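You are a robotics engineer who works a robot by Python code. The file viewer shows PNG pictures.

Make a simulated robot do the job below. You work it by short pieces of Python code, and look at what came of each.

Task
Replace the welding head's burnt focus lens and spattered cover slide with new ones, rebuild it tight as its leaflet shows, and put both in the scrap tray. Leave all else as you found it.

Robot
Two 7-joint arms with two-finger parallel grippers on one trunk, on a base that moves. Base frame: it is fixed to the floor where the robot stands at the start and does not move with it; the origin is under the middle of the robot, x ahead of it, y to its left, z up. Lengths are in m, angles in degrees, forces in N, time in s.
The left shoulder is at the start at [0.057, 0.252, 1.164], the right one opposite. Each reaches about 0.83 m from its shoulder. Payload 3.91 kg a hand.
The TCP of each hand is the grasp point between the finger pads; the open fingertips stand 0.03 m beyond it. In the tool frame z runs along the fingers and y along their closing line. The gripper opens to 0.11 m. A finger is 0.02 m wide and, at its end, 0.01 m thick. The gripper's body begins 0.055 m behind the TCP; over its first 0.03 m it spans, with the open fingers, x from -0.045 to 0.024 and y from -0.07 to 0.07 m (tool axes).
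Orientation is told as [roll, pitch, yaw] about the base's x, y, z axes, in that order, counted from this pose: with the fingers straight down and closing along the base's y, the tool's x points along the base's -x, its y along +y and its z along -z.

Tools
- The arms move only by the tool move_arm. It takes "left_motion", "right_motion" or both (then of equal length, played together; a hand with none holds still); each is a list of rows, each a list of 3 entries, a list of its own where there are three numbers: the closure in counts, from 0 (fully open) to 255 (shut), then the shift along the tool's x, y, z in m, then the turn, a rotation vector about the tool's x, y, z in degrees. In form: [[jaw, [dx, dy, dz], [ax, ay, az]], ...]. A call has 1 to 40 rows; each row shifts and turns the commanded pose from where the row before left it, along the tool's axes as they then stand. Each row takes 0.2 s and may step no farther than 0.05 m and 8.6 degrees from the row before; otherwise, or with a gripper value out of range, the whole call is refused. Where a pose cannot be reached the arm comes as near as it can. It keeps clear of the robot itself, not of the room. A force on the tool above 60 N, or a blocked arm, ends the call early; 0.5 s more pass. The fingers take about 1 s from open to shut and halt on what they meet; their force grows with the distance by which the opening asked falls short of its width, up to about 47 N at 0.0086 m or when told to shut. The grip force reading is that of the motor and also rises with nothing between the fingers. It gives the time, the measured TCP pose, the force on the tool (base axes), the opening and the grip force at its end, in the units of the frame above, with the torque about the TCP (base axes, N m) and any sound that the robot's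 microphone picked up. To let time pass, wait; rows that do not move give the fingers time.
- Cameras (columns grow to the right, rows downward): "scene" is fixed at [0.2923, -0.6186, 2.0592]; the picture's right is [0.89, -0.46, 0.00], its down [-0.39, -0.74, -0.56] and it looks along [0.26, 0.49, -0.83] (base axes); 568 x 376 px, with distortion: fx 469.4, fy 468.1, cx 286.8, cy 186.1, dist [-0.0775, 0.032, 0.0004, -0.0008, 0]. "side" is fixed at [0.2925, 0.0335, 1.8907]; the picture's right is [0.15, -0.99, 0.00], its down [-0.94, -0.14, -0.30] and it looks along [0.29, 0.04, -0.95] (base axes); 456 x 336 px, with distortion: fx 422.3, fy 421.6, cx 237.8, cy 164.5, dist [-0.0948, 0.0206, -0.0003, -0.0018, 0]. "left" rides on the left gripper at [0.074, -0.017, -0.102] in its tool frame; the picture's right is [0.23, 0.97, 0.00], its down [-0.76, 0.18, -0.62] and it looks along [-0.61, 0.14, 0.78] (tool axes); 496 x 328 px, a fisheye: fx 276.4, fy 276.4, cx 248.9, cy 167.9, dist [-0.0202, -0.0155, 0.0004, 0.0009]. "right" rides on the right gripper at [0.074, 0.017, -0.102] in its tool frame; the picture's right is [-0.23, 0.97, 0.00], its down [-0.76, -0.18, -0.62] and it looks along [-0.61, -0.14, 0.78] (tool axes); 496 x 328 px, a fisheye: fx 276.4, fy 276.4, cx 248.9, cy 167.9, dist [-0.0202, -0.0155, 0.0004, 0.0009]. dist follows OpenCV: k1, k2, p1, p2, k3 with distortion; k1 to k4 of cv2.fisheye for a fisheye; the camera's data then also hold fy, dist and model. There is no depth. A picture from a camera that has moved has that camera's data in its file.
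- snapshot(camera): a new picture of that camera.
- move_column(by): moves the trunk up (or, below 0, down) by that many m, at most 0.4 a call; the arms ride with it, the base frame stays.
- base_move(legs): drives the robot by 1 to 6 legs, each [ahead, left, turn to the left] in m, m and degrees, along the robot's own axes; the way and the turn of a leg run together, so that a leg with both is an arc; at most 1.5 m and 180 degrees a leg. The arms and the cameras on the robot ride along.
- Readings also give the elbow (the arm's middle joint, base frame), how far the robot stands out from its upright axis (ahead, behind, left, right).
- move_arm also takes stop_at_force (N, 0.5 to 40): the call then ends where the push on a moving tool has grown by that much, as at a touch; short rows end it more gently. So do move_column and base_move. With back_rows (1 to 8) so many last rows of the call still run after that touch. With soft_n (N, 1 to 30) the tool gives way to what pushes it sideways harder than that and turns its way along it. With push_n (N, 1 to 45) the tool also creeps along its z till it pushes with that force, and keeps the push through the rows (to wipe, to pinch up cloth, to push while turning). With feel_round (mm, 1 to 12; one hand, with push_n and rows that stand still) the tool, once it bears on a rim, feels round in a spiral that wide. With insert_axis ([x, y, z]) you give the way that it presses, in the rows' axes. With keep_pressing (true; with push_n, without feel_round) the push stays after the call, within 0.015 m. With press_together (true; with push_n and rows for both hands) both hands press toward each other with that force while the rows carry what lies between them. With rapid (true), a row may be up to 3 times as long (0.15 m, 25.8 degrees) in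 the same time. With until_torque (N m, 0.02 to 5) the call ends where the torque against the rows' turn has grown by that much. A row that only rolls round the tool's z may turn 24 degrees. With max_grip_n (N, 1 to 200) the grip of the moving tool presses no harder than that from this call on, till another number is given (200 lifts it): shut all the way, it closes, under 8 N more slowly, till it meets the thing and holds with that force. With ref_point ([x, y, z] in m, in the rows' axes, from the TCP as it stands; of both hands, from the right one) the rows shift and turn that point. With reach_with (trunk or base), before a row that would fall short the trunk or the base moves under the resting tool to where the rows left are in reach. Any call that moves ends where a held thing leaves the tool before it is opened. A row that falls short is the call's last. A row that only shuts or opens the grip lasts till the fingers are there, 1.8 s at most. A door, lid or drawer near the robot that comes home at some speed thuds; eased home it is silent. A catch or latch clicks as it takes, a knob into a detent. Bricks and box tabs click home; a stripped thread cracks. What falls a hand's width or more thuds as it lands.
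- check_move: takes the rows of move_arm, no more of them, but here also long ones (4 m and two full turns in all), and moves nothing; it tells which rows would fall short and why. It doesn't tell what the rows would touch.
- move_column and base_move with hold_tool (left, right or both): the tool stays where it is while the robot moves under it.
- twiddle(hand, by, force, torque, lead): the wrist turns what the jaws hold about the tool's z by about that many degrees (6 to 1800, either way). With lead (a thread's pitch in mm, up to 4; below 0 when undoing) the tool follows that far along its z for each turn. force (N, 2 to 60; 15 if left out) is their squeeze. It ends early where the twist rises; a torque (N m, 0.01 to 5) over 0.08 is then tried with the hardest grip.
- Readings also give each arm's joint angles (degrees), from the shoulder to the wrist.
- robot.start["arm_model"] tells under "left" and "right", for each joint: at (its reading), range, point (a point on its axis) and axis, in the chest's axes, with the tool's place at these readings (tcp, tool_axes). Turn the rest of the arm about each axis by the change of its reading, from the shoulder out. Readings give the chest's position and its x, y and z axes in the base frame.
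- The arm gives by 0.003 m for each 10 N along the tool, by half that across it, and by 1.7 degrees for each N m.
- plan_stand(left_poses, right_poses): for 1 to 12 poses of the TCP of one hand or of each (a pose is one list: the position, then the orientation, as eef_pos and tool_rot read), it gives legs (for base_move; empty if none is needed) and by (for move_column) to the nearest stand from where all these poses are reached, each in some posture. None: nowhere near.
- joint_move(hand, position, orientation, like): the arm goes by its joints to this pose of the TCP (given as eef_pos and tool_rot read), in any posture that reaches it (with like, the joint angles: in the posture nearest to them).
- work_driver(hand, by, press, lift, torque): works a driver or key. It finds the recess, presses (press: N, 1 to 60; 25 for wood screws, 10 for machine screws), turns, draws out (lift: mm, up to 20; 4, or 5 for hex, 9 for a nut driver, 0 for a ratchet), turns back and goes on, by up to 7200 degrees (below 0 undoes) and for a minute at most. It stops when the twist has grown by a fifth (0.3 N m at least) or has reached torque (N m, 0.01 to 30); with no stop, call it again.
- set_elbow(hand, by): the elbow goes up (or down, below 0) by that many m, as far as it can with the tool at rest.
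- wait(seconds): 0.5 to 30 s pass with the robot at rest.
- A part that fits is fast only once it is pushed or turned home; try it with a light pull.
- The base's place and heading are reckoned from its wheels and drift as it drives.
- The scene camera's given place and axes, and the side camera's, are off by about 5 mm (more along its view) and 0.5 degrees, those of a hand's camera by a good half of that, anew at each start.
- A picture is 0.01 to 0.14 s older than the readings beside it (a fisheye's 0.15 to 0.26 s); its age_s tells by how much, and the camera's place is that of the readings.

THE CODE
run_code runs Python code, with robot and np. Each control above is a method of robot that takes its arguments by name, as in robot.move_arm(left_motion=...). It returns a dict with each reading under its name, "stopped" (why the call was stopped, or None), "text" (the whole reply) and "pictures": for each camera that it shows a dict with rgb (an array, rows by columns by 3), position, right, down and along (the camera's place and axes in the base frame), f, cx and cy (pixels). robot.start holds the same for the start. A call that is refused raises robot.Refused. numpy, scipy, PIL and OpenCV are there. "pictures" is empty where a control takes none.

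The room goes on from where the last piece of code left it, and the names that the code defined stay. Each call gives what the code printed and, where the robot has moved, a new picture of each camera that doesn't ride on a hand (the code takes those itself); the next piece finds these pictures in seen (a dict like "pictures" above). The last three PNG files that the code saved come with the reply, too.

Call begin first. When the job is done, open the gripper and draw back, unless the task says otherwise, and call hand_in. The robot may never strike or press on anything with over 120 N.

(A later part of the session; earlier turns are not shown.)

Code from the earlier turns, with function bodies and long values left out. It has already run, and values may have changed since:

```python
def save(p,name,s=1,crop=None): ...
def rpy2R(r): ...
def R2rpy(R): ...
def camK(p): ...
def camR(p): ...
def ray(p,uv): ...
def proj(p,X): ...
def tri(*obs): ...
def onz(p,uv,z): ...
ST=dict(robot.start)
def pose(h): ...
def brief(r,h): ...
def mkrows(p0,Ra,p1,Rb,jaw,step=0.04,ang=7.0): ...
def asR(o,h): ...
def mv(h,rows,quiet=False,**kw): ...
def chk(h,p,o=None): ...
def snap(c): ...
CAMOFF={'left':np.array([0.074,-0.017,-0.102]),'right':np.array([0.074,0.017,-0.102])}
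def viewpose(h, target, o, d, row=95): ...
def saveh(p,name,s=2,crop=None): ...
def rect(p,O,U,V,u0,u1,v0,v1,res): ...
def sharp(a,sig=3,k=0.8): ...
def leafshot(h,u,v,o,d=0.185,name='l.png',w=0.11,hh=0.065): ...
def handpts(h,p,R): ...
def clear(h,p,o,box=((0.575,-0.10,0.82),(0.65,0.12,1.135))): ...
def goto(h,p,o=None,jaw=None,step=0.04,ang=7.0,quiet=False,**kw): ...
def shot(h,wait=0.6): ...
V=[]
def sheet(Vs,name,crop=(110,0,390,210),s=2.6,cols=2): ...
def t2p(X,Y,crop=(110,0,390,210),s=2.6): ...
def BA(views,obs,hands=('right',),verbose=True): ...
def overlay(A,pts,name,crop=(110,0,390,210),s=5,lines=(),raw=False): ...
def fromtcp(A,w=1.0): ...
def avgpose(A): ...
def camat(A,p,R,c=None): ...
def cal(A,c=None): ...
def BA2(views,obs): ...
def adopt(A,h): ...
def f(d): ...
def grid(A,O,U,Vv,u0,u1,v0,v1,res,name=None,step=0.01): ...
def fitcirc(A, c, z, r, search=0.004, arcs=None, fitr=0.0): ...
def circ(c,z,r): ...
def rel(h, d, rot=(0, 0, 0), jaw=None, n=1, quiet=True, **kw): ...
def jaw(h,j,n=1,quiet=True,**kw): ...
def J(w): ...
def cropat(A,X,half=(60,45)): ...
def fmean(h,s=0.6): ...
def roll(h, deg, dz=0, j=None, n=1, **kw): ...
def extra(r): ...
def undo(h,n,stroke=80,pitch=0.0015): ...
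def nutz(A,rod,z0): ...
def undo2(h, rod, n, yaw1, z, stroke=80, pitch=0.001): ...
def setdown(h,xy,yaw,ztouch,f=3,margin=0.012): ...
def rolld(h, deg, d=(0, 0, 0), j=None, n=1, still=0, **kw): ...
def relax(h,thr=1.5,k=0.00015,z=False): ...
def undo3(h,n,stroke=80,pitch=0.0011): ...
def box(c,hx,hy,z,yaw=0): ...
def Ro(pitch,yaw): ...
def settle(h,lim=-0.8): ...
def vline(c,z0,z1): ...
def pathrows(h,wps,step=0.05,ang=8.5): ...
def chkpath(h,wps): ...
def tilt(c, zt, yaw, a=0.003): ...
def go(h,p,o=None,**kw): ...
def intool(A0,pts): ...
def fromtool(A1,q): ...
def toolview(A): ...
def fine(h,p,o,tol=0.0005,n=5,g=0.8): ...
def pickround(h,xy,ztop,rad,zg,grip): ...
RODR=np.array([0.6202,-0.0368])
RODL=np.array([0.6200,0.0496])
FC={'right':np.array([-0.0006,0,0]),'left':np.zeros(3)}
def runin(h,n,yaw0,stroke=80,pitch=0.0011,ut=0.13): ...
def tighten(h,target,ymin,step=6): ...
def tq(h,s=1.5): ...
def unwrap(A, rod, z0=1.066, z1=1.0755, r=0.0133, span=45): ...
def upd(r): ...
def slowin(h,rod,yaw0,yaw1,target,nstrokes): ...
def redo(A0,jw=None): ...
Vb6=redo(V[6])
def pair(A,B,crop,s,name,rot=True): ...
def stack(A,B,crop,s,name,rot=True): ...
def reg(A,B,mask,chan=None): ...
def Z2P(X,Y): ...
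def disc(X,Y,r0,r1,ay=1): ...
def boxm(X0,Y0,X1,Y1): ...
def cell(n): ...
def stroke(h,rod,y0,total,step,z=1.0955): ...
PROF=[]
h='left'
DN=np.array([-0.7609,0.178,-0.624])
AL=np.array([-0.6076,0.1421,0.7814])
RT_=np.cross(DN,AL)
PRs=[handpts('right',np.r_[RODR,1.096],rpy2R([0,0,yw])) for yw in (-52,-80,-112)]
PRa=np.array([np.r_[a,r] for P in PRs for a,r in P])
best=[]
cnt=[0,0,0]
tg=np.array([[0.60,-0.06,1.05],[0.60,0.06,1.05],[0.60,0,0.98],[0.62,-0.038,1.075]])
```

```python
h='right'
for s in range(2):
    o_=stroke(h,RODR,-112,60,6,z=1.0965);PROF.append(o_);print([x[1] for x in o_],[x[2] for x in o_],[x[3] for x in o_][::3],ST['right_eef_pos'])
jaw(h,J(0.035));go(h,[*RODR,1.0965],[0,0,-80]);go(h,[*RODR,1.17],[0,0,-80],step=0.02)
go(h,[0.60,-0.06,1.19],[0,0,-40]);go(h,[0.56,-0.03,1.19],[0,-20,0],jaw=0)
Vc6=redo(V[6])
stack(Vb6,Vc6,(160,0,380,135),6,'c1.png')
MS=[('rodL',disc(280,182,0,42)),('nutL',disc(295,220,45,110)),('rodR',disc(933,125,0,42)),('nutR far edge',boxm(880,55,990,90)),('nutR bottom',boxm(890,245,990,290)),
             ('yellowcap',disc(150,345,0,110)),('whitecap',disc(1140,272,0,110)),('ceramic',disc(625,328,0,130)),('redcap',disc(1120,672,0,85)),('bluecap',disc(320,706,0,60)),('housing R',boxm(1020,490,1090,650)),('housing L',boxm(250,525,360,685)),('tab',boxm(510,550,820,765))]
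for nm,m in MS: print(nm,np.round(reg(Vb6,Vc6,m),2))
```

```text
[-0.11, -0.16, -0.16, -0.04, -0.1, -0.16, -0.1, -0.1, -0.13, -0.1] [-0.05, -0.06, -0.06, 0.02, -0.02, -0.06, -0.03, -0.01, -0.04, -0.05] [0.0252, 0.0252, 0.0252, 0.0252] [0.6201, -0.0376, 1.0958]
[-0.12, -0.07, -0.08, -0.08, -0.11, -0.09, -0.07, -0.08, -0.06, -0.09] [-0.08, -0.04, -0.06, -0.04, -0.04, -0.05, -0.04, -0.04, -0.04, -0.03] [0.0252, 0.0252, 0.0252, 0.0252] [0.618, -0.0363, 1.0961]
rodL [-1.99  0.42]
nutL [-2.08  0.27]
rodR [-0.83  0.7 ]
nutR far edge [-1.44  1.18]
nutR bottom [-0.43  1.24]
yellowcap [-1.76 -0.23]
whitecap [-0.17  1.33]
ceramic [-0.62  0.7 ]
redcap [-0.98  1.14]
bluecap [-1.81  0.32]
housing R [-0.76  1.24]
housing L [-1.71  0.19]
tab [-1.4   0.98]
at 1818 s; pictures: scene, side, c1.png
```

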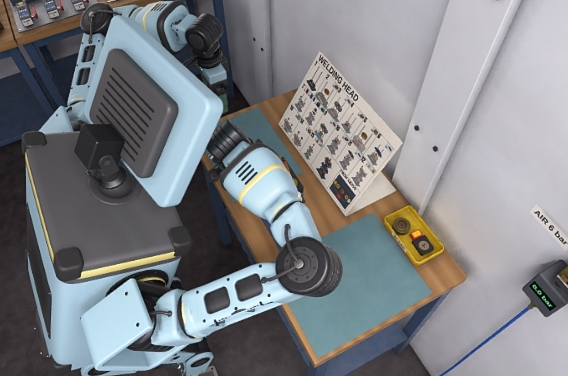

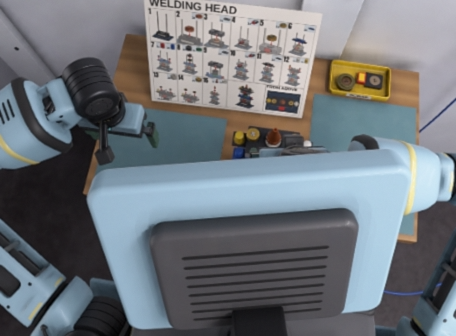

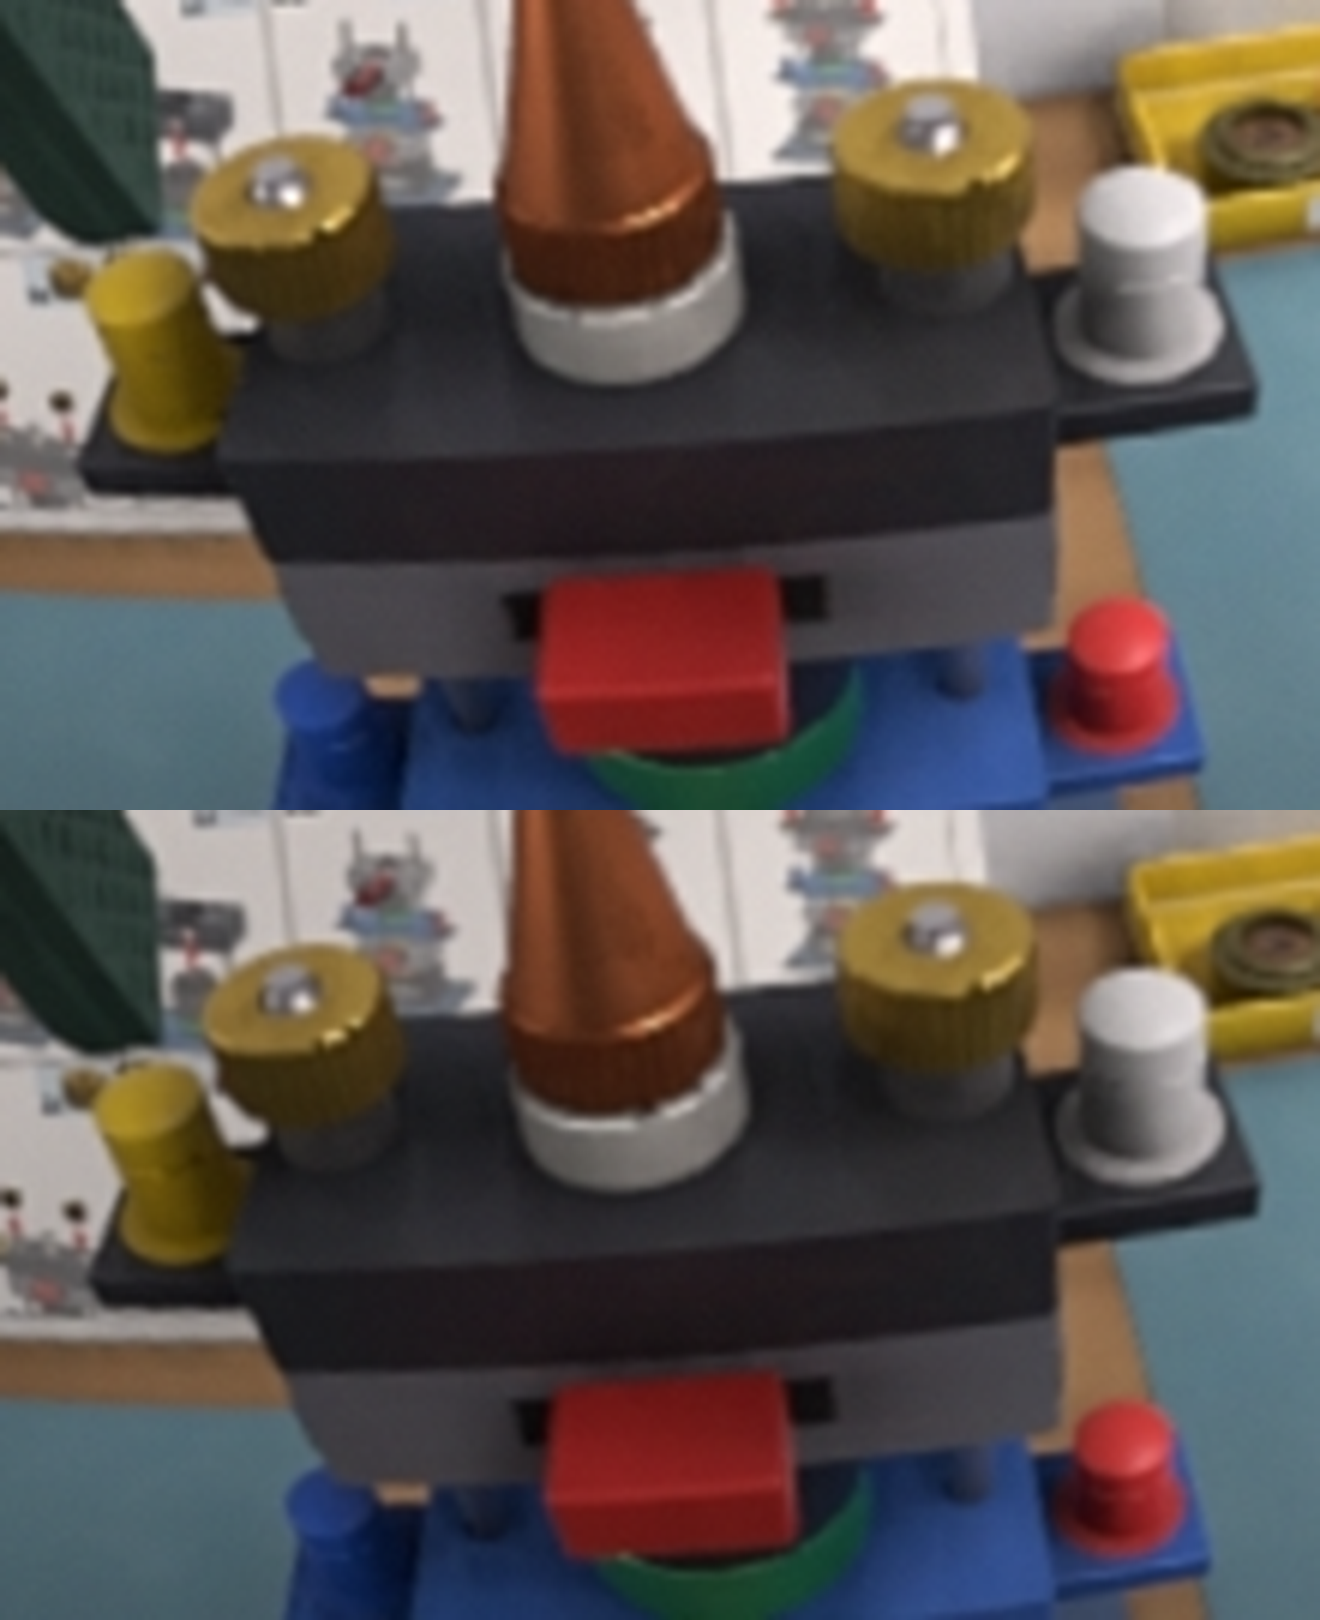

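```python
h='right'
for nm,m in MS: print(nm,np.round(reg(Vc6,V[6],m),2),end='; ')
print()
go(h,[0.56,-0.03,1.19],[0,-20,0]);go(h,[0.60,-0.06,1.19],[0,0,-40],jaw=J(0.035));go(h,[*RODR,1.17],[0,0,-70])
go(h,[*RODR,1.125],[0,0,-70],step=0.02);print(fine(h,[*RODR,1.125],[0,0,-70],n=3))
r=rel(h,[0,0,-0.029],n=4,stop_at_force=5);assert not r['stopped']
PROF2=[]
for s in range(4):
    o_=stroke(h,RODR,-54,-60,-6,z=1.096);PROF2.append(o_);print([x[1] for x in o_],[x[2] for x in o_],[x[3] for x in o_][::3],ST['right_eef_pos'],ST['right_tool_rot'][2])
    if o_[-1][2]>0.36:break
```

```text
rodL [1.03 0.92]; nutL [0.8  0.68]; rodR [0.54 0.94]; nutR far edge [0.52 0.89]; nutR bottom [0.79 0.43]; yellowcap [0.76 0.47]; whitecap [0.26 0.76]; ceramic [0.57 0.72]; redcap [-0.22  0.86]; bluecap [0.28 0.64]; housing R [0.42 0.72]; housing L [0.88 0.38]; tab [1.56 0.19]; 
(array([ 0.0002, -0.0009,  0.001 ]), array([ 0.089 , -0.1737, -0.0946]))
[0.05, 0.12, 0.08, 0.11, 0.11, 0.1, 0.09, 0.07, 0.14, 0.1] [0.06, 0.05, 0.02, 0.04, 0.06, 0.07, 0.05, 0.02, 0.04, 0.08] [0.0255, 0.0255, 0.0255, 0.0255] [0.6206, -0.0378, 1.0968] -113.8
[0.12, 0.13, 0.13, 0.15, 0.08, 0.16, 0.14, 0.14, 0.04, 0.17] [0.06, 0.08, 0.06, 0.06, 0.07, 0.04, 0.08, 0.13, 0.04, 0.1] [0.0253, 0.0253, 0.0253, 0.0253] [0.6208, -0.0366, 1.0942] -114.0
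[0.18, 0.16, 0.12, 0.18, 0.19, 0.18, 0.15, 0.26, 0.21, 0.51] [0.1, 0.05, 0.06, 0.07, 0.07, 0.12, 0.07, 0.18, 0.13, 0.56] [0.0252, 0.0252, 0.0252, 0.0255] [0.6212, -0.0377, 1.0952] -113.0
at 1880 s; pictures: scene, side
```

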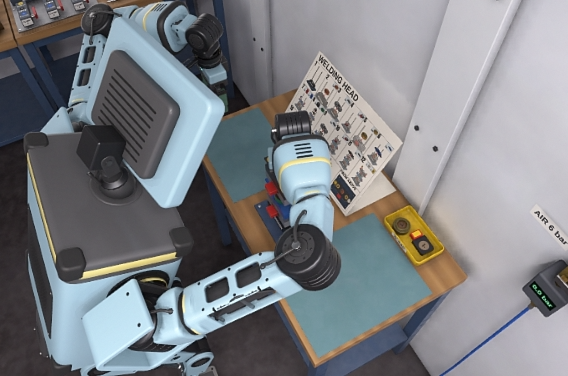

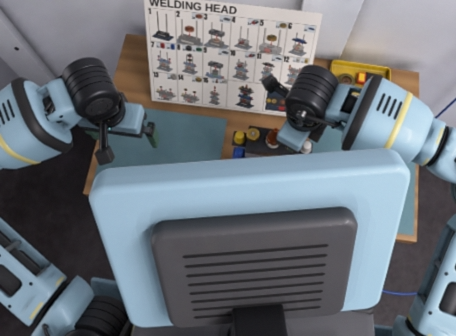

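```python
h='right'
def probe(h,steps,lim=0.62,wait=0.7):
    for d in steps:
        r=rolld(h,d);te=r[h+'_ft_torque'][2];F,T=tq(h,wait);print(ST[h+'_tool_rot'][2],F,te,T[2],ST[h+'_opening'],ST[h+'_eef_pos'][2],extra(r))
        if np.hypot(*F[:2])>4: relax(h)
        if abs(T[2])>lim:break
print(tq(h,1.5),ST['right_tool_rot'],ST['right_opening'])
probe(h,[0.7]*4+[1]*4+[2]*2)
print('fwd');probe(h,[-2]*3+[-1]*7)
```

```text
(array([ 1.5,  0.8, -0.2]), array([0.1 , 0.03, 0.5 ])) [0.0, 0.1, -113.1] 0.0255
-113.0 [1.4 2.9 0.7] -0.01 0.09 0.0255 1.0952 []
-112.6 [ 1.8  1.5 -0.5] -0.04 0.0 0.0255 1.0952 []
-111.7 [-0.2 -0.8 -0.3] -0.04 -0.06 0.0255 1.0952 []
-111.2 [ 0.4  0.6 -0.2] -0.12 -0.02 0.0254 1.0952 []
-110.3 [0.2 0.6 0.1] -0.1 -0.09 0.0254 1.0952 []
-109.2 [ 0.   0.4 -0.4] -0.05 -0.04 0.0254 1.0952 []
-108.3 [-1.  -0.1 -3.4] -0.16 -0.1 0.0251 1.0953 []
-107.3 [-1.9  0.6 -3. ] -0.13 -0.05 0.0251 1.0953 []
-105.3 [-1.6 -0.6 -3.9] -0.16 -0.06 0.0251 1.0953 []
-103.1 [-1.3  0.  -2.4] -0.16 -0.07 0.0251 1.0953 []
fwd
-104.9 [-1.3  0.4 -3.5] 0.21 0.09 0.0251 1.0953 []
-106.7 [-0.7  0.4 -0.9] 0.2 0.08 0.0251 1.0953 []
-108.9 [ 0.  -0.2 -0.6] 0.23 0.11 0.0251 1.0953 []
-109.3 [-1.2  0.7 -0.3] 0.45 0.44 0.0251 1.0953 []
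-110.4 [-0.1 -0.5 -0.5] 0.51 0.45 0.0253 1.0953 []
-111.0 [-0.9  0.2 -0.8] 0.56 0.5 0.0253 1.0953 []
-112.1 [-0.2 -0.4 -0.4] 0.59 0.54 0.0254 1.0954 []
-113.2 [-0.4 -0.3  0.4] 0.51 0.51 0.0254 1.0954 []
-114.3 [-0.3  0.  -0.3] 0.45 0.47 0.0254 1.0954 []
-115.2 [-0.2  0.1 -0.6] 0.49 0.5 0.0256 1.0954 []
at 1905 s; pictures: scene, side
```

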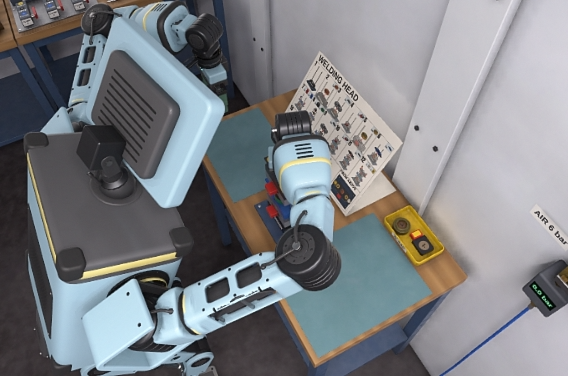

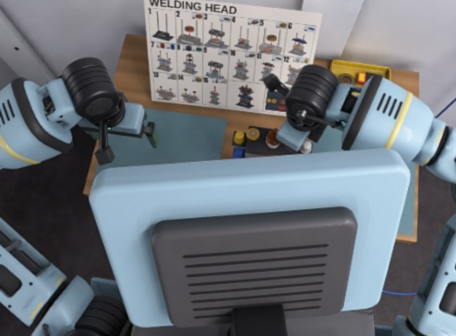

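```python
h='right'
rolld(h,1.0);jaw(h,J(0.034));go(h,[*RODR,1.096],[0,0,-77],ang=8.5);jaw(h,255,max_grip_n=200,n=2);print(relax(h),relax(h),ST['right_tool_rot'],ST['right_opening'])
probe(h,[-1]*4,lim=0.35)
print('back');probe(h,[1,2,3])
for i in range(6):
    rolld(h,0,[0,0,-0.001]);F,T=tq(h,0.6);print('press',F,T,ST['right_eef_pos'])
    if F[2]>11:break
probe(h,[-2,-2,-1,-1,-1,-1,-1,-1],lim=0.42)
```

```text
(array([ 3.4,  1.3, -0.4]), array([ 0.04, -0.09,  0.02]), array([0.0005, 0.0002, 0.    ])) (array([ 1.7, -1.6,  1.4]), array([ 0.02, -0.07,  0.01]), array([ 0.0003, -0.0002,  0.    ])) [0.0, 0.1, -76.8] 0.0252
-77.3 [ 2.6 -1.2  0.9] 0.25 0.21 0.0252 1.0965 []
-78.2 [ 3.1 -0.1  0.3] 0.29 0.32 0.0252 1.0965 []
-78.9 [4.4 1.2 0.5] 0.4 0.4 0.0252 1.0965 []
back
-78.7 [-0.3  0.8 -0.1] 0.08 0.04 0.0252 1.0965 []
-77.0 [ 0.8  1.6 -1.2] -0.16 -0.01 0.0252 1.0965 []
-74.3 [2.1 2.  1.3] -0.19 -0.05 0.0252 1.0965 []
press [1.2 2.3 1.6] [ 0.02  0.06 -0.03] [0.62, -0.0364, 1.0965]
press [0.7 0.  4.5] [-0.01  0.05 -0.02] [0.62, -0.0364, 1.0965]
press [0.6 0.3 7.6] [-0.09  0.09  0.01] [0.62, -0.0364, 1.0965]
press [0.7 0.2 8.4] [-0.04  0.09  0.  ] [0.62, -0.0364, 1.0965]
press [ 0.7 -0.2 10.7] [-0.03  0.09  0.02] [0.62, -0.0364, 1.0965]
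press [ 2.7  1.4 13.9] [-0.07  0.12 -0.01] [0.6199, -0.0364, 1.0965]
-75.8 [ 0.6 -1.1 14.2] 0.2 0.12 0.0252 1.0964 []
-77.6 [ 0.8  1.6 14.1] 0.21 0.1 0.0252 1.0963 []
-78.4 [ 1.4 -1.1 15.2] 0.17 0.08 0.0252 1.0963 []
-79.5 [ 0.7  0.2 14.7] 0.26 0.34 0.0251 1.0961 []
-80.2 [ 1.8 -0.7 14.1] 0.42 0.4 0.0253 1.096 []
-81.2 [-0.1 -0.4 12.4] 0.45 0.44 0.0253 1.0959 []
at 1931 s; pictures: scene, side
```

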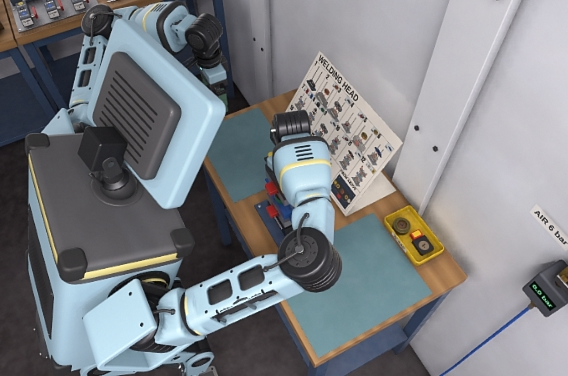

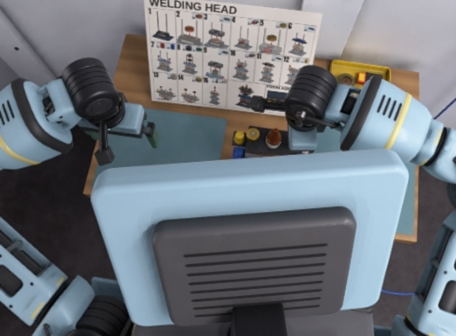

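```python
h='right'
def show(o_): print('  ',[x[1] for x in o_],[x[2] for x in o_],sorted(set(x[3] for x in o_)),'end',o_[-1][0],ST[h+'_eef_pos'])
def cycle(h,rod,ph,nb,maxf,step=10):
    # ph: low end yaw of a 60 deg stroke, on the flats
    print('back',nb*60)
    for s in range(nb): show(stroke(h,rod,ph,60,step,z=1.096))
    print('forward');tot=0
    for s in range(maxf):
        o_=stroke(h,rod,ph+60,-60,-6,z=1.096);show(o_);tot+=ph+60-o_[-1][0]
        if o_[-1][2]>0.36:break
    print('stop after',round(tot,1),'of',nb*60);return tot
rolld(h,1.0,[0,0,0.004])
cycle(h,RODR,-109,1,3)
```

```text
back 60
   [-0.16, -0.13, -0.13, -0.14, -0.18, -0.05] [-0.07, -0.09, -0.06, -0.06, -0.01, -0.05] [0.0251] end -49.1 [0.6215, -0.0382, 1.0952]
forward
   [0.12, 0.18, 0.15, 0.16, 0.18, 0.14, 0.17, 0.23, 0.21, 0.27] [0.06, 0.12, 0.07, 0.08, 0.09, 0.11, 0.05, 0.11, 0.1, 0.28] [0.0253] end -108.7 [0.6212, -0.0378, 1.0959]
   [0.49] [0.48] [0.0257] end -54.1 [0.62, -0.0368, 1.0955]
stop after 64.8 of 60
at 1964 s; pictures: scene, side
```

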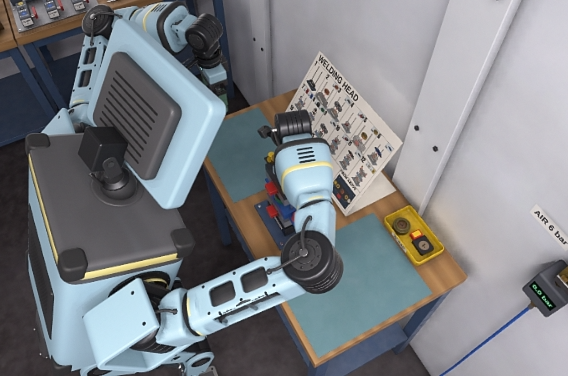

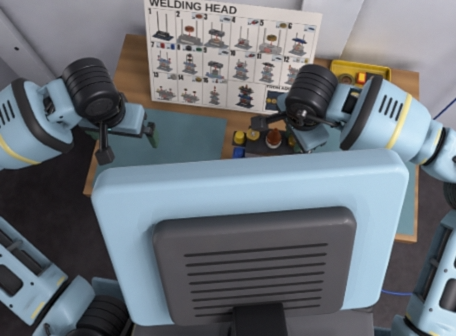

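```python
h='right'
rolld(h,1.0);cycle(h,RODR,-109,3,6)
```

```text
back 180
   [-0.15, -0.16, -0.1, -0.14, -0.12, -0.13] [-0.08, -0.05, -0.04, -0.09, -0.06, -0.02] [0.0252] end -49.1 [0.6204, -0.0379, 1.0973]
   [-0.01, -0.13, -0.07, -0.1, -0.11, -0.13] [-0.04, -0.04, -0.04, -0.03, -0.05, 0.0] [0.0251] end -49.1 [0.622, -0.0387, 1.0967]
   [-0.1, -0.08, -0.06, -0.05, -0.05, -0.06] [-0.02, 0.0, 0.01, -0.01, -0.03, -0.04] [0.0251] end -49.0 [0.6197, -0.0376, 1.0959]
forward
   [0.04, 0.06, 0.11, 0.07, 0.1, 0.12, 0.12, 0.08, 0.13, 0.1] [0.01, 0.03, 0.04, 0.01, 0.09, 0.08, 0.08, 0.08, 0.06, 0.06] [0.0251] end -108.9 [0.6203, -0.0378, 1.0955]
   [0.12, 0.12, 0.11, 0.12, 0.16, 0.17, 0.19, 0.12, 0.14, 0.16] [0.11, 0.06, 0.1, 0.06, 0.06, 0.08, 0.1, 0.09, 0.11, 0.09] [0.025] end -109.2 [0.6217, -0.0368, 1.0955]
   [0.16, 0.18, 0.16, 0.19, 0.18, 0.13, 0.22, 0.16, 0.24, 0.32] [0.07, 0.11, 0.07, 0.12, 0.07, 0.06, 0.1, 0.16, 0.08, 0.22] [0.025] end -108.3 [0.6205, -0.0384, 1.097]
   [0.49] [0.48] [0.0257] end -54.2 [0.6201, -0.0376, 1.0952]
stop after 184.6 of 180
at 2053 s; pictures: scene, side
```

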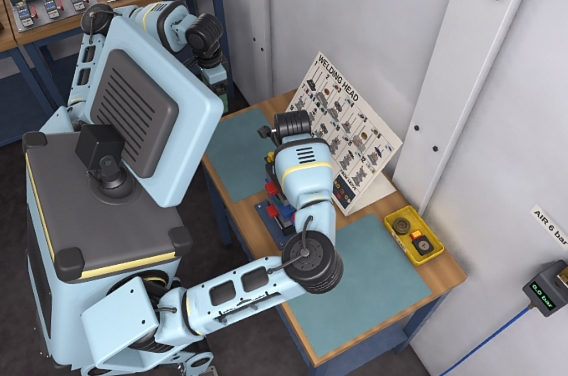

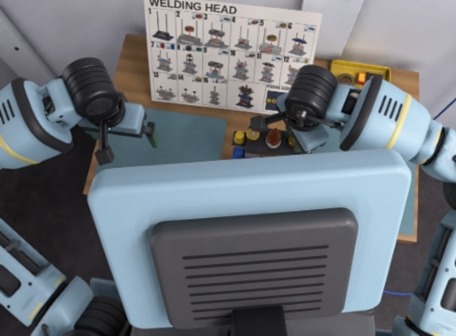

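```python
h='right'
def transfer(h,rod):
    jaw(h,J(0.036));p=pose(h)[0];near=RODL if abs(p[1]-RODL[1])<abs(p[1]-RODR[1]) else RODR
    go(h,[*near,1.097],[0,0,-85]);go(h,[*near,1.165],[0,0,-85],step=0.025)
    if rod is None:return
    go(h,[*rod,1.165],[0,0,-85],step=0.03);go(h,[*rod,1.118],[0,0,-85],step=0.025);go(h,[*rod,1.118],[0,0,-85])
    r=rel(h,[0,0,1.096-pose(h)[0][2]],n=3,stop_at_force=5);assert not r['stopped']
print(chkpath(h,[([*RODR,1.165],[0,0,-85]),([*RODL,1.165],[0,0,-85]),([*RODL,1.096],[0,0,-85]),([*RODL,1.096],[0,0,-48]),([*RODL,1.096],[0,0,-120])]))
rolld(h,1.0);transfer(h,None);go(h,[*RODL,1.165],[0,0,-85],step=0.03);go(h,[*RODL,1.125],[0,0,-85],step=0.02);go(h,[*RODL,1.125],[0,0,-85])
A=shot(h);overlay(A,[[*RODL,1.080]],'a.png',crop=cropat(A,[*RODL,1.08],(90,65)),s=7,lines=[circ(RODL,1.077,0.0127)]);print(cal(A)['tcp'],ST['right_eef_pos'])
```

```text
[4, 6, 8, 13, 22] every row is in reach
True
[0.6205 0.0496 1.1248] [0.6199, 0.0495, 1.1249]
at 2060 s; pictures: scene, side, a.png
```

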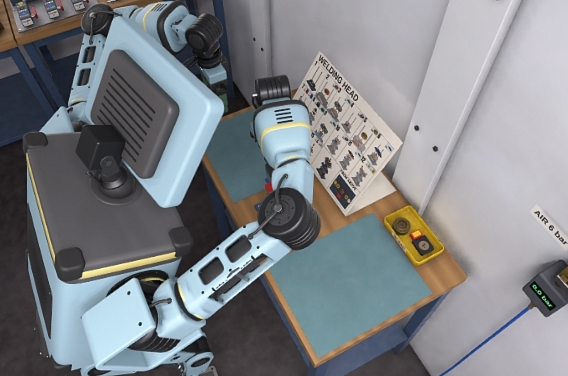

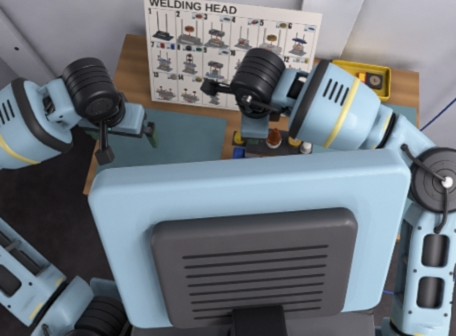

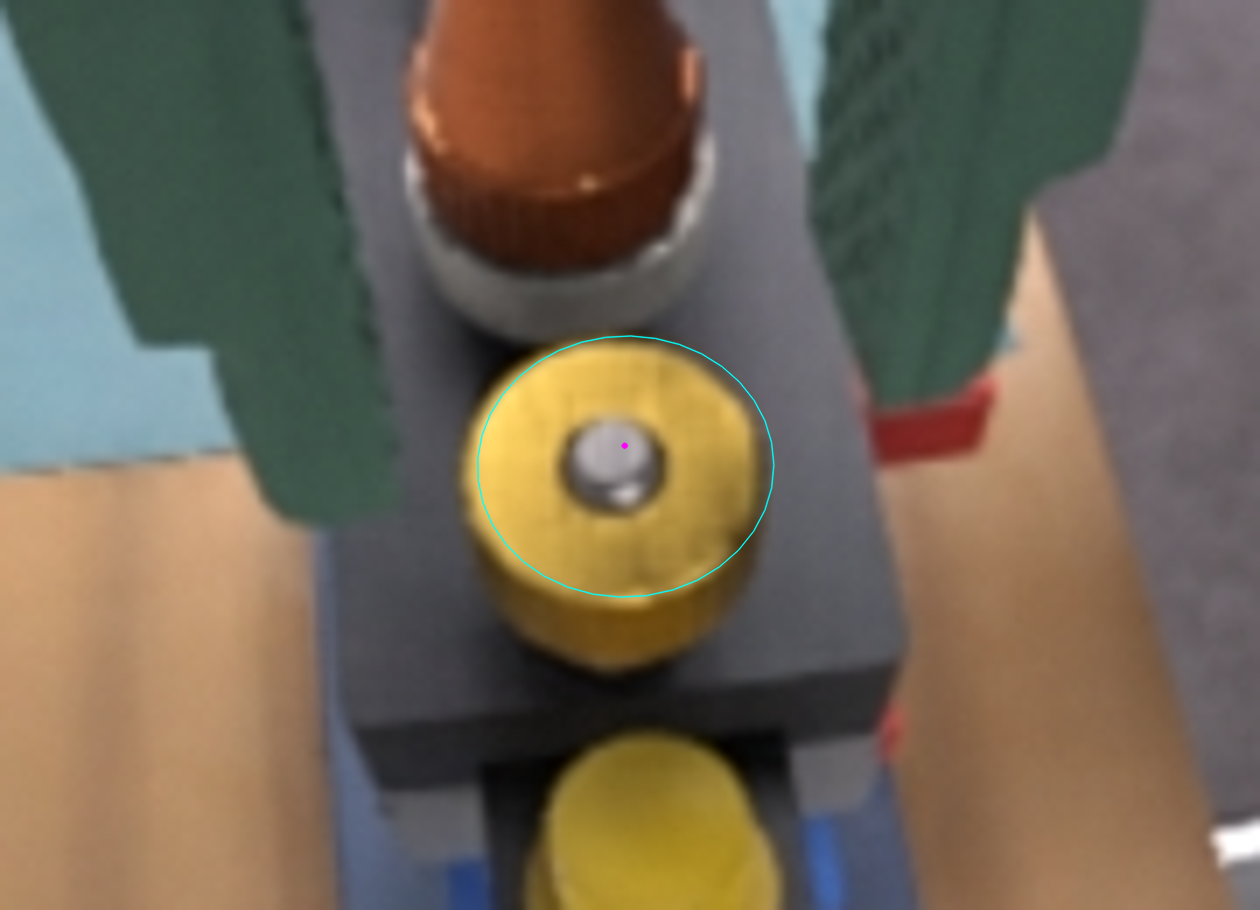

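```python
h='right';RODL2=np.array([0.6208,0.0508])
go(h,[*RODL2,1.118],[0,0,-82]);r=rel(h,[0,0,1.096-pose(h)[0][2]],n=3,stop_at_force=5);assert not r['stopped']
jaw(h,255,max_grip_n=200,n=2);print(relax(h),relax(h),ST['right_tool_rot'],ST['right_opening'])
probe(h,[-1]*7,lim=0.35);phL=ST['right_tool_rot'][2]+0.8
rolld(h,1.0)
PL_=[]
for s in range(6):
    o_=stroke(h,RODL2,phL-30,60,10,z=1.096);show(o_);PL_.append(o_)
```

```text
(array([-1.4, -0.3, -0.4]), array([-0.04,  0.06, -0.01]), array([0., 0., 0.])) (array([-1.9, -0.4,  0.7]), array([-0.01,  0.04, -0.02]), array([-0.0003, -0.0001,  0.    ])) [-0.4, 0.0, -81.7] 0.0251
-82.3 [ 1.2  0.2 -0.4] 0.2 0.19 0.0251 1.0976 []
-83.1 [ 1.1  0.  -0.4] 0.32 0.32 0.0251 1.0976 []
-84.0 [-1.5  0.1 -1.9] 0.34 0.41 0.0251 1.0976 []
   [-0.11, -0.12, -0.12, -0.13, -0.07, -0.1] [-0.06, 0.01, -0.06, -0.04, -0.03, -0.06] [0.0252] end -53.4 [0.6203, 0.0502, 1.0948]
   [-0.12, -0.08, -0.11, -0.08, -0.04, -0.05] [0.01, 0.0, -0.02, -0.02, 0.0, -0.02] [0.0249] end -53.3 [0.6199, 0.0524, 1.0969]
   [-0.06, -0.05, -0.07, -0.07, -0.02, -0.05] [-0.02, -0.03, -0.03, -0.03, -0.01, -0.03] [0.0253] end -53.1 [0.6201, 0.0503, 1.0953]
   [-0.11, -0.04, -0.04, -0.05, -0.02, -0.02] [-0.06, -0.03, -0.06, 0.0, -0.01, -0.03] [0.025] end -53.0 [0.6195, 0.0515, 1.0975]
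   [-0.02, -0.03, -0.03, -0.03, 0.04, -0.03] [-0.01, 0.0, -0.05, -0.06, -0.02, -0.05] [0.0252] end -53.3 [0.6189, 0.0517, 1.0972]
   [-0.01, -0.05, -0.02, -0.05, -0.01, -0.01] [0.03, -0.05, 0.0, -0.02, -0.01, 0.0] [0.0251] end -53.4 [0.6185, 0.0524, 1.0974]
at 2141 s; pictures: scene, side
```

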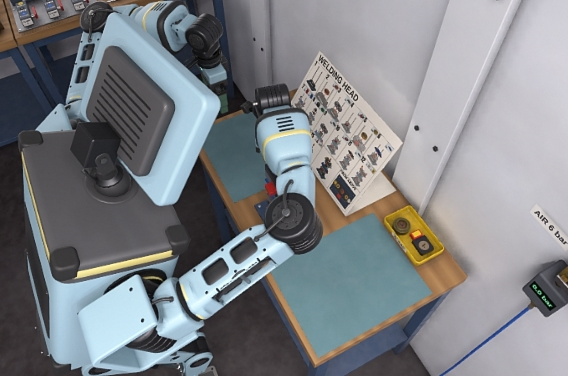

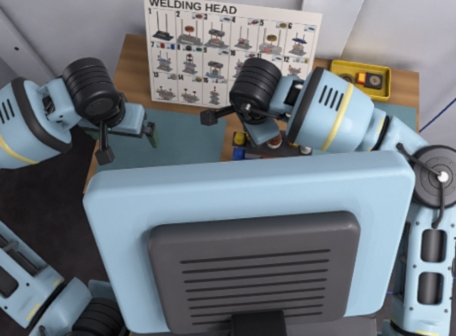

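```python
h='right'
transfer(h,RODR);go(h,[*RODR,1.096],[0,0,-78]);jaw(h,255,max_grip_n=200,n=2);print(relax(h),relax(h),ST['right_tool_rot'],ST['right_opening'])
probe(h,[-1]*3+[-2]*5,lim=0.36)
print('back');probe(h,[1,2,2,2,2,2])
```

```text
(array([ 0.8,  0.3, -0.6]), array([0.  , 0.03, 0.02]), array([0., 0., 0.])) (array([ 0.4,  0.3, -0.3]), array([-0.01,  0.05, -0.02]), array([0., 0., 0.])) [0.0, 0.4, -78.1] 0.0252
-78.4 [0. 0. 0.] 0.37 0.39 0.0252 1.0963 []
back
-78.4 [-0.7  0.8 -3.6] 0.04 0.01 0.0252 1.0963 []
-76.5 [-0.4  0.9 -0.3] -0.06 -0.03 0.0252 1.0963 []
-74.5 [-1.5  1.7 -2.9] -0.09 -0.05 0.0252 1.0963 []
-72.3 [-1.8  1.  -2.8] -0.09 -0.04 0.0252 1.0963 []
-70.5 [-1.3  0.   0.7] -0.09 -0.04 0.0252 1.0963 []
-68.4 [-2.   0.8 -1.9] -0.07 -0.04 0.0252 1.0963 []
at 2159 s; pictures: scene, side
```

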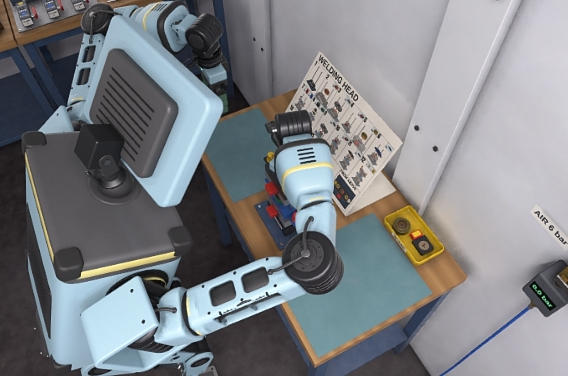

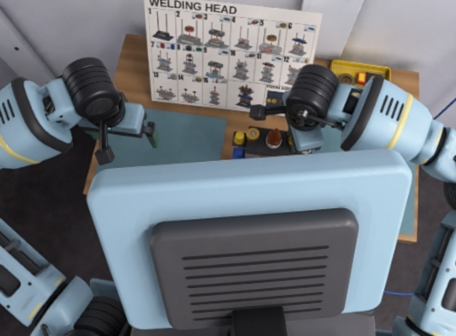

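```python
h='right'
rolld(h,-49-ST['right_tool_rot'][2],n=3)   # right nut now 30 deg back
for s in range(5): show(stroke(h,RODR,-109,60,10,z=1.096))
print('right nut is 330 back; forward');aR=-330
for s in range(8):
    o_=stroke(h,RODR,-49,-60,-7.5,z=1.096);show(o_);aR+=-49-o_[-1][0]
    if o_[-1][2]>0.3:break
print('aR',aR)
```

```text
[-0.08, -0.07, -0.02, -0.04, -0.01, -0.06] [-0.04, 0.01, -0.02, -0.04, 0.05, -0.03] [0.0251] end -48.9 [0.6206, -0.037, 1.0946]
   [-0.05, -0.04, -0.06, -0.06, -0.04, -0.03] [-0.03, -0.06, -0.06, -0.04, 0.03, -0.01] [0.0251] end -49.0 [0.6194, -0.0355, 1.0961]
   [-0.06, -0.05, -0.05, -0.01, -0.04, 0.0] [0.05, 0.01, 0.04, 0.03, 0.03, -0.02] [0.0251] end -49.0 [0.6202, -0.0373, 1.0966]
   [-0.07, -0.04, 0.0, -0.02, -0.01, -0.03] [0.01, -0.05, 0.02, -0.03, 0.06, 0.02] [0.0253] end -49.0 [0.6194, -0.0367, 1.097]
   [-0.04, 0.01, -0.02, -0.01, -0.01, -0.05] [0.02, 0.0, 0.0, -0.03, -0.01, -0.01] [0.0251] end -48.8 [0.619, -0.0372, 1.0963]
right nut is 330 back; forward
   [0.06, 0.03, 0.03, 0.02, 0.01, 0.02, 0.05, 0.07] [-0.01, -0.02, 0.01, 0.06, 0.07, 0.0, -0.02, -0.01] [0.0252] end -109.2 [0.6196, -0.0372, 1.0955]
   [0.05, 0.05, 0.02, 0.01, 0.03, 0.03, 0.04, 0.03] [-0.01, -0.01, 0.01, 0.0, -0.02, -0.04, -0.04, -0.02] [0.0252] end -108.9 [0.6202, -0.038, 1.0967]
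   [0.04, 0.04, 0.03, 0.04, 0.03, 0.05, 0.07, 0.04] [0.01, -0.03, -0.02, -0.01, 0.04, -0.02, -0.03, 0.02] [0.025] end -109.0 [0.6212, -0.0375, 1.0954]
   [0.1, 0.05, 0.05, 0.05, 0.1, 0.06, 0.05, 0.01] [0.01, 0.04, 0.06, 0.02, 0.01, -0.01, 0.01, 0.03] [0.0249] end -109.1 [0.6202, -0.0373, 1.0957]
   [0.05, 0.05, 0.05, 0.05, 0.09, 0.06, 0.05, 0.05] [0.0, 0.05, 0.02, 0.02, 0.06, 0.03, 0.02, 0.04] [0.0251] end -108.9 [0.6214, -0.0365, 1.094]
   [0.04, 0.1, 0.08, 0.08, 0.06, 0.1, 0.14, 0.11] [0.01, 0.1, 0.06, 0.06, 0.09, 0.06, 0.08, 0.04] [0.0254] end -109.0 [0.6211, -0.0354, 1.0953]
   [0.12, 0.09, 0.08, 0.12, 0.17, 0.12, 0.17, 0.14] [0.03, 0.04, 0.04, 0.09, 0.07, 0.09, 0.04, 0.04] [0.0251] end -108.8 [0.6211, -0.0385, 1.0977]
   [0.16, 0.14, 0.17, 0.15, 0.16, 0.18, 0.42] [0.06, 0.1, 0.09, 0.1, 0.11, 0.11, 0.37] [0.025, 0.0254] end -100.6 [0.621, -0.0354, 1.0957]
aR 141.5
at 2338 s; pictures: scene, side
```

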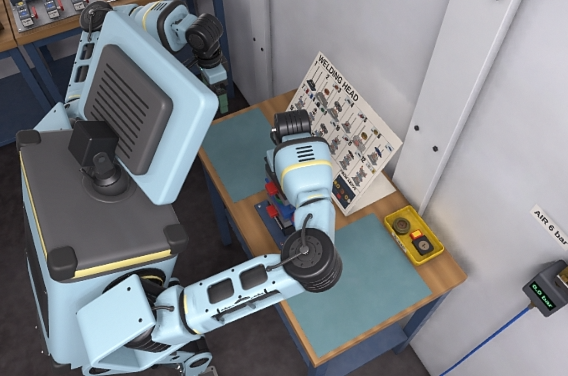

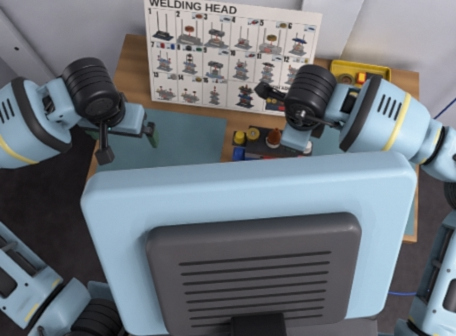

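```python
h='right'
rolld(h,1.0);transfer(h,None)
go(h,[0.60,-0.06,1.19],[0,0,-40]);go(h,[0.56,-0.03,1.19],[0,-20,0],jaw=0)
Vd6=redo(V[6])
stack(V[6],Vd6,(160,0,380,135),6,'c1.png')
MS0=[('rodL',disc(283,170,0,30)),('nutL far edge',boxm(240,108,350,142)),('nutL bottom',boxm(260,290,350,325)),('spacerL bottom',boxm(285,340,360,372)),('rodR',disc(931,108,0,30)),('nutR far edge',boxm(880,48,990,78)),('nutR bottom',boxm(890,240,990,280)),
             ('yellowcap',disc(150,340,0,110)),('whitecap',disc(1140,260,0,110)),('ceramic',disc(625,320,0,130)),('redcap',disc(1125,660,0,85)),('bluecap',disc(325,700,0,60)),('housing R',boxm(1020,480,1090,640)),('housing L',boxm(250,520,360,680))]
for nm,m in MS0: print(nm,np.round(reg(V[6],Vb6,m),2),np.round(reg(V[6],Vc6,m),2),np.round(reg(V[6],Vd6,m),2))
```

```text
rodL [ 0.97 -1.36] [-0.98 -0.92] [ 0.55 -0.7 ]
nutL far edge [ 1.36 -1.05] [-0.7  -0.85] [1.03 0.22]
nutL bottom [ 0.72 -1.03] [-0.88 -0.67] [ 0.19 -0.03]
spacerL bottom [ 1.6 -0.5] [-0.56 -0.24] [0.14 0.48]
rodR [ 0.21 -1.57] [-0.63 -1.11] [-0.28 -0.4 ]
nutR far edge [ 0.56 -2.17] [-0.54 -0.98] [-0.17 -1.16]
nutR bottom [-0.4  -1.85] [-0.76 -0.57] [-0.82 -1.11]
yellowcap [ 0.86 -0.3 ] [-0.78 -0.53] [0.54 0.09]
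whitecap [-0.02 -2.26] [-0.21 -0.86] [-0.75 -0.81]
ceramic [ 0.07 -1.43] [-0.58 -0.71] [-1.18 -0.2 ]
redcap [ 1.19 -2.02] [ 0.21 -0.87] [ 0.03 -0.68]
bluecap [ 1.61 -1.02] [-0.22 -0.7 ] [ 0.51 -0.73]
housing R [ 0.27 -1.86] [-0.43 -0.66] [-0.78 -0.51]
housing L [ 0.79 -0.61] [-0.93 -0.41] [-0.15 -0.1 ]
at 2349 s; pictures: scene, side, c1.png
```

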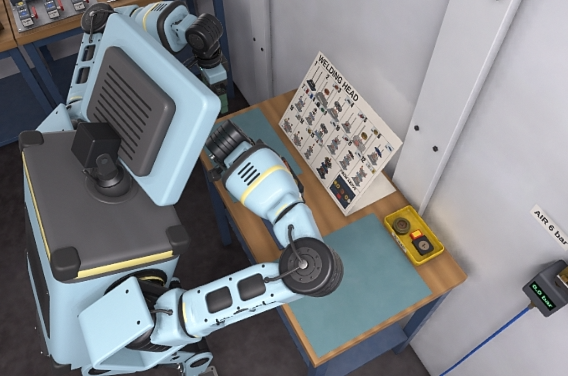

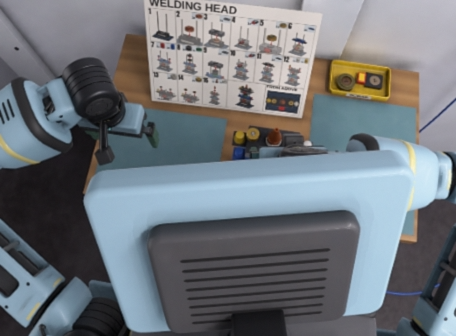

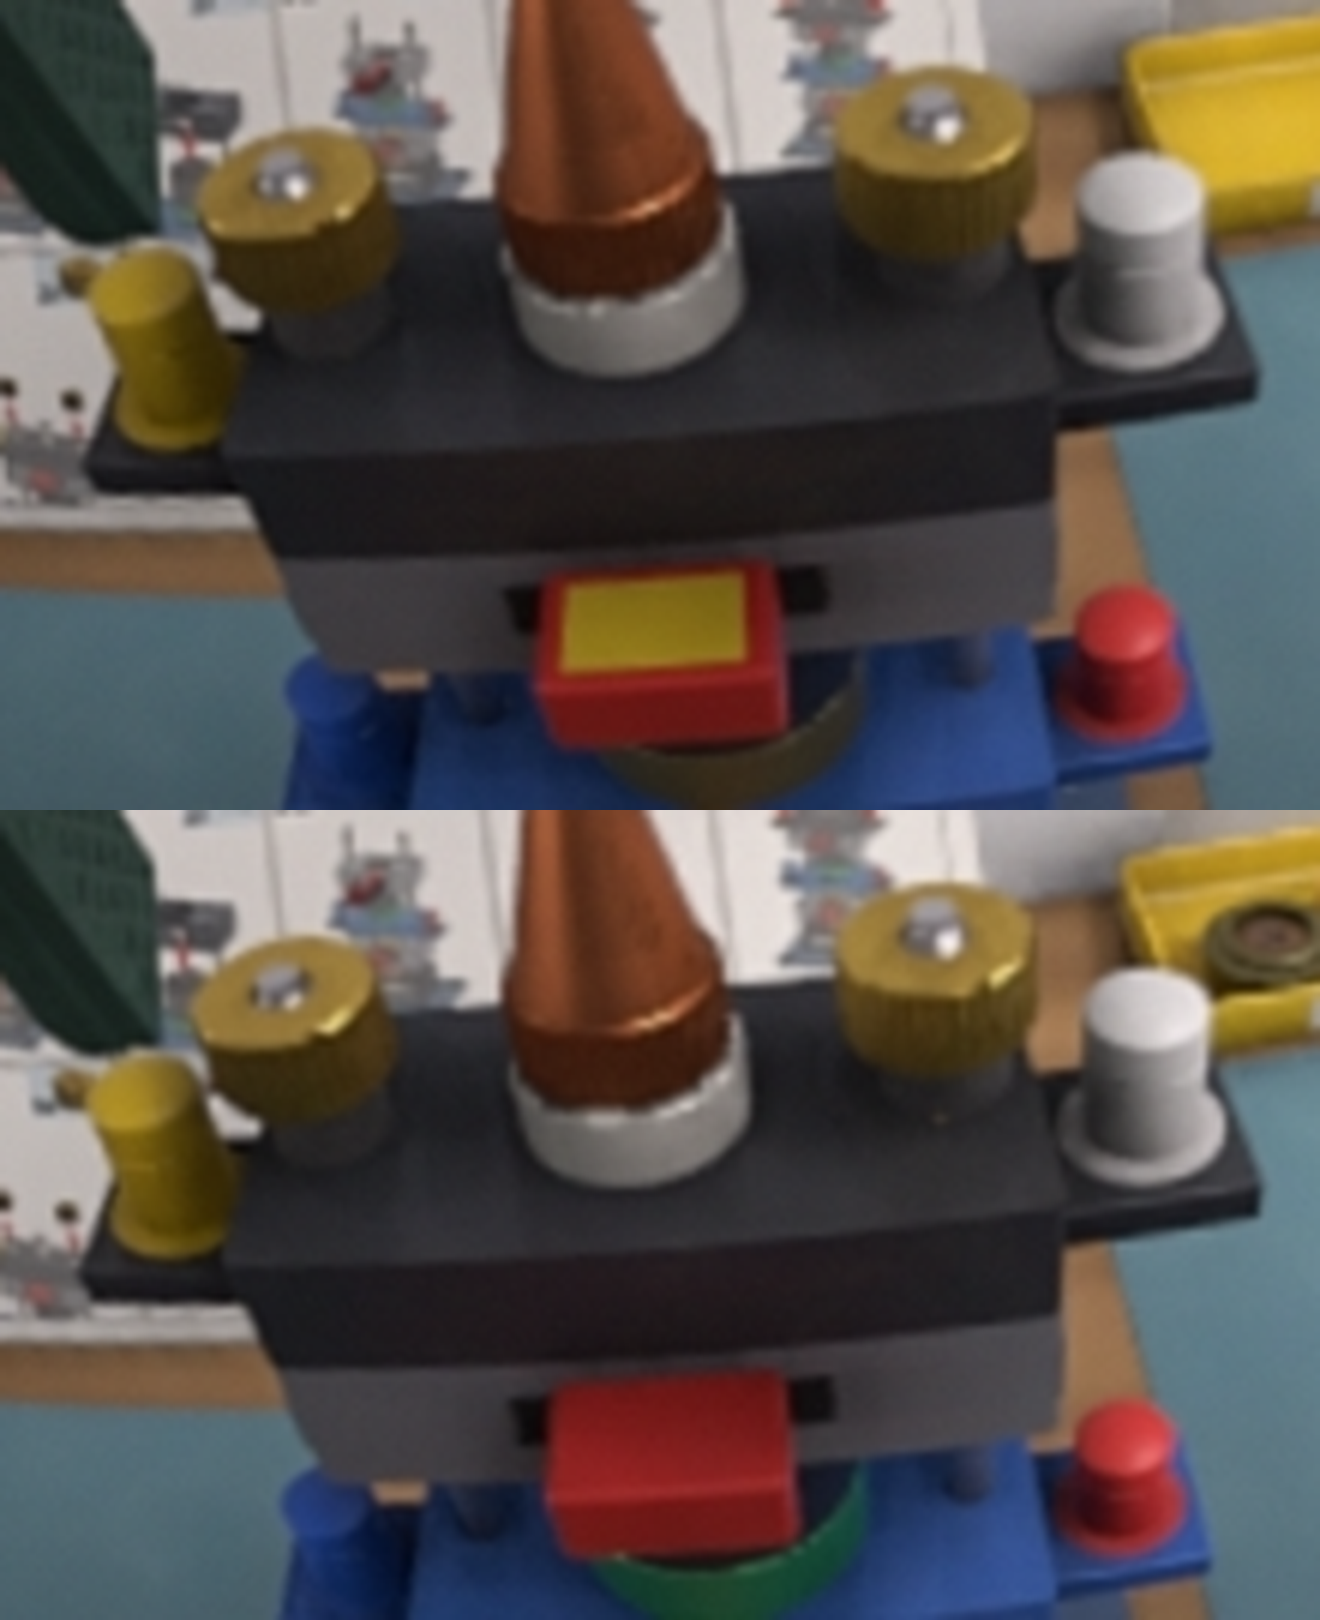

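```python
h='right'
go(h,[0.56,-0.03,1.19],[0,-20,0]);go(h,[0.60,-0.04,1.19],[0,0,-40],jaw=J(0.036));go(h,[*RODL2,1.175],[0,0,-80])
go(h,[*RODL2,1.118],[0,0,-80],step=0.02);go(h,[*RODL2,1.118],[0,0,-80]);r=rel(h,[0,0,1.095-pose(h)[0][2]],n=3,stop_at_force=5);assert not r['stopped']
aL=-360
for s in range(9):
    jaw(h,J(0.034));go(h,[*RODL2,1.095],[0,0,-53.3],ang=8.5);jaw(h,255,max_grip_n=200,n=2);relax(h);relax(h);y0=ST['right_tool_rot'][2];op0=ST['right_opening']
    r=rolld(h,-60,FC[h]*60/80+[0,0,-0.0002],n=4,until_torque=0.36);te=r['right_ft_torque'][2];F,T=tq(h,1.0);aL+=y0-ST['right_tool_rot'][2]
    print(s,round(aL,1),ST['right_tool_rot'][2],F,te,T[2],op0,ST['right_opening'],extra(r))
    if r['stopped'] or T[2]>0.25:break
```

```text
0 -299.6 -113.6 [-0.4  1.  -0.4] 0.02 -0.02 0.0251 0.0251 []
1 -238.8 -113.6 [3.5 2.4 3.4] 0.09 0.09 0.0253 0.0253 []
2 -178.5 -112.8 [ 1.9 -1.4 -2.5] 0.03 0.02 0.025 0.025 []
3 -118.1 -113.1 [ 3.1  0.7 -0.5] 0.14 0.06 0.0251 0.0251 []
4 -57.6 -113.5 [0.5 2.4 2.6] 0.25 0.05 0.0251 0.0251 []
5 2.3 -113.5 [-1.8 -3.4  0.8] 0.22 0.16 0.025 0.025 []
t=2406.4 right pos=[0.62   0.0507 1.096 ] rot=[0.0, -0.1, -57.8] F=[-0.4, -0.6, -0.3] T=[0.08, 0.02, -0.1] open=0.0257 grip=46.7 stop=stopped in row 2 (right hand): the torque grew by the amount asked; the commanded pose is now the measured one
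   | right joints allow a turn about the tool's z of: [240.0, -120.0]
   | stopped in row 2 (right hand): the torque grew by the amount asked; the commanded pose is now the measured one
6 6.8 -57.7 [-0.7  0.   0.7] -0.1 -0.05 0.0252 0.0257 ['stopped in row 2 (right hand): the torque grew by the amount asked; the commanded pose is now the measured one']
at 2407 s; pictures: scene, side
```

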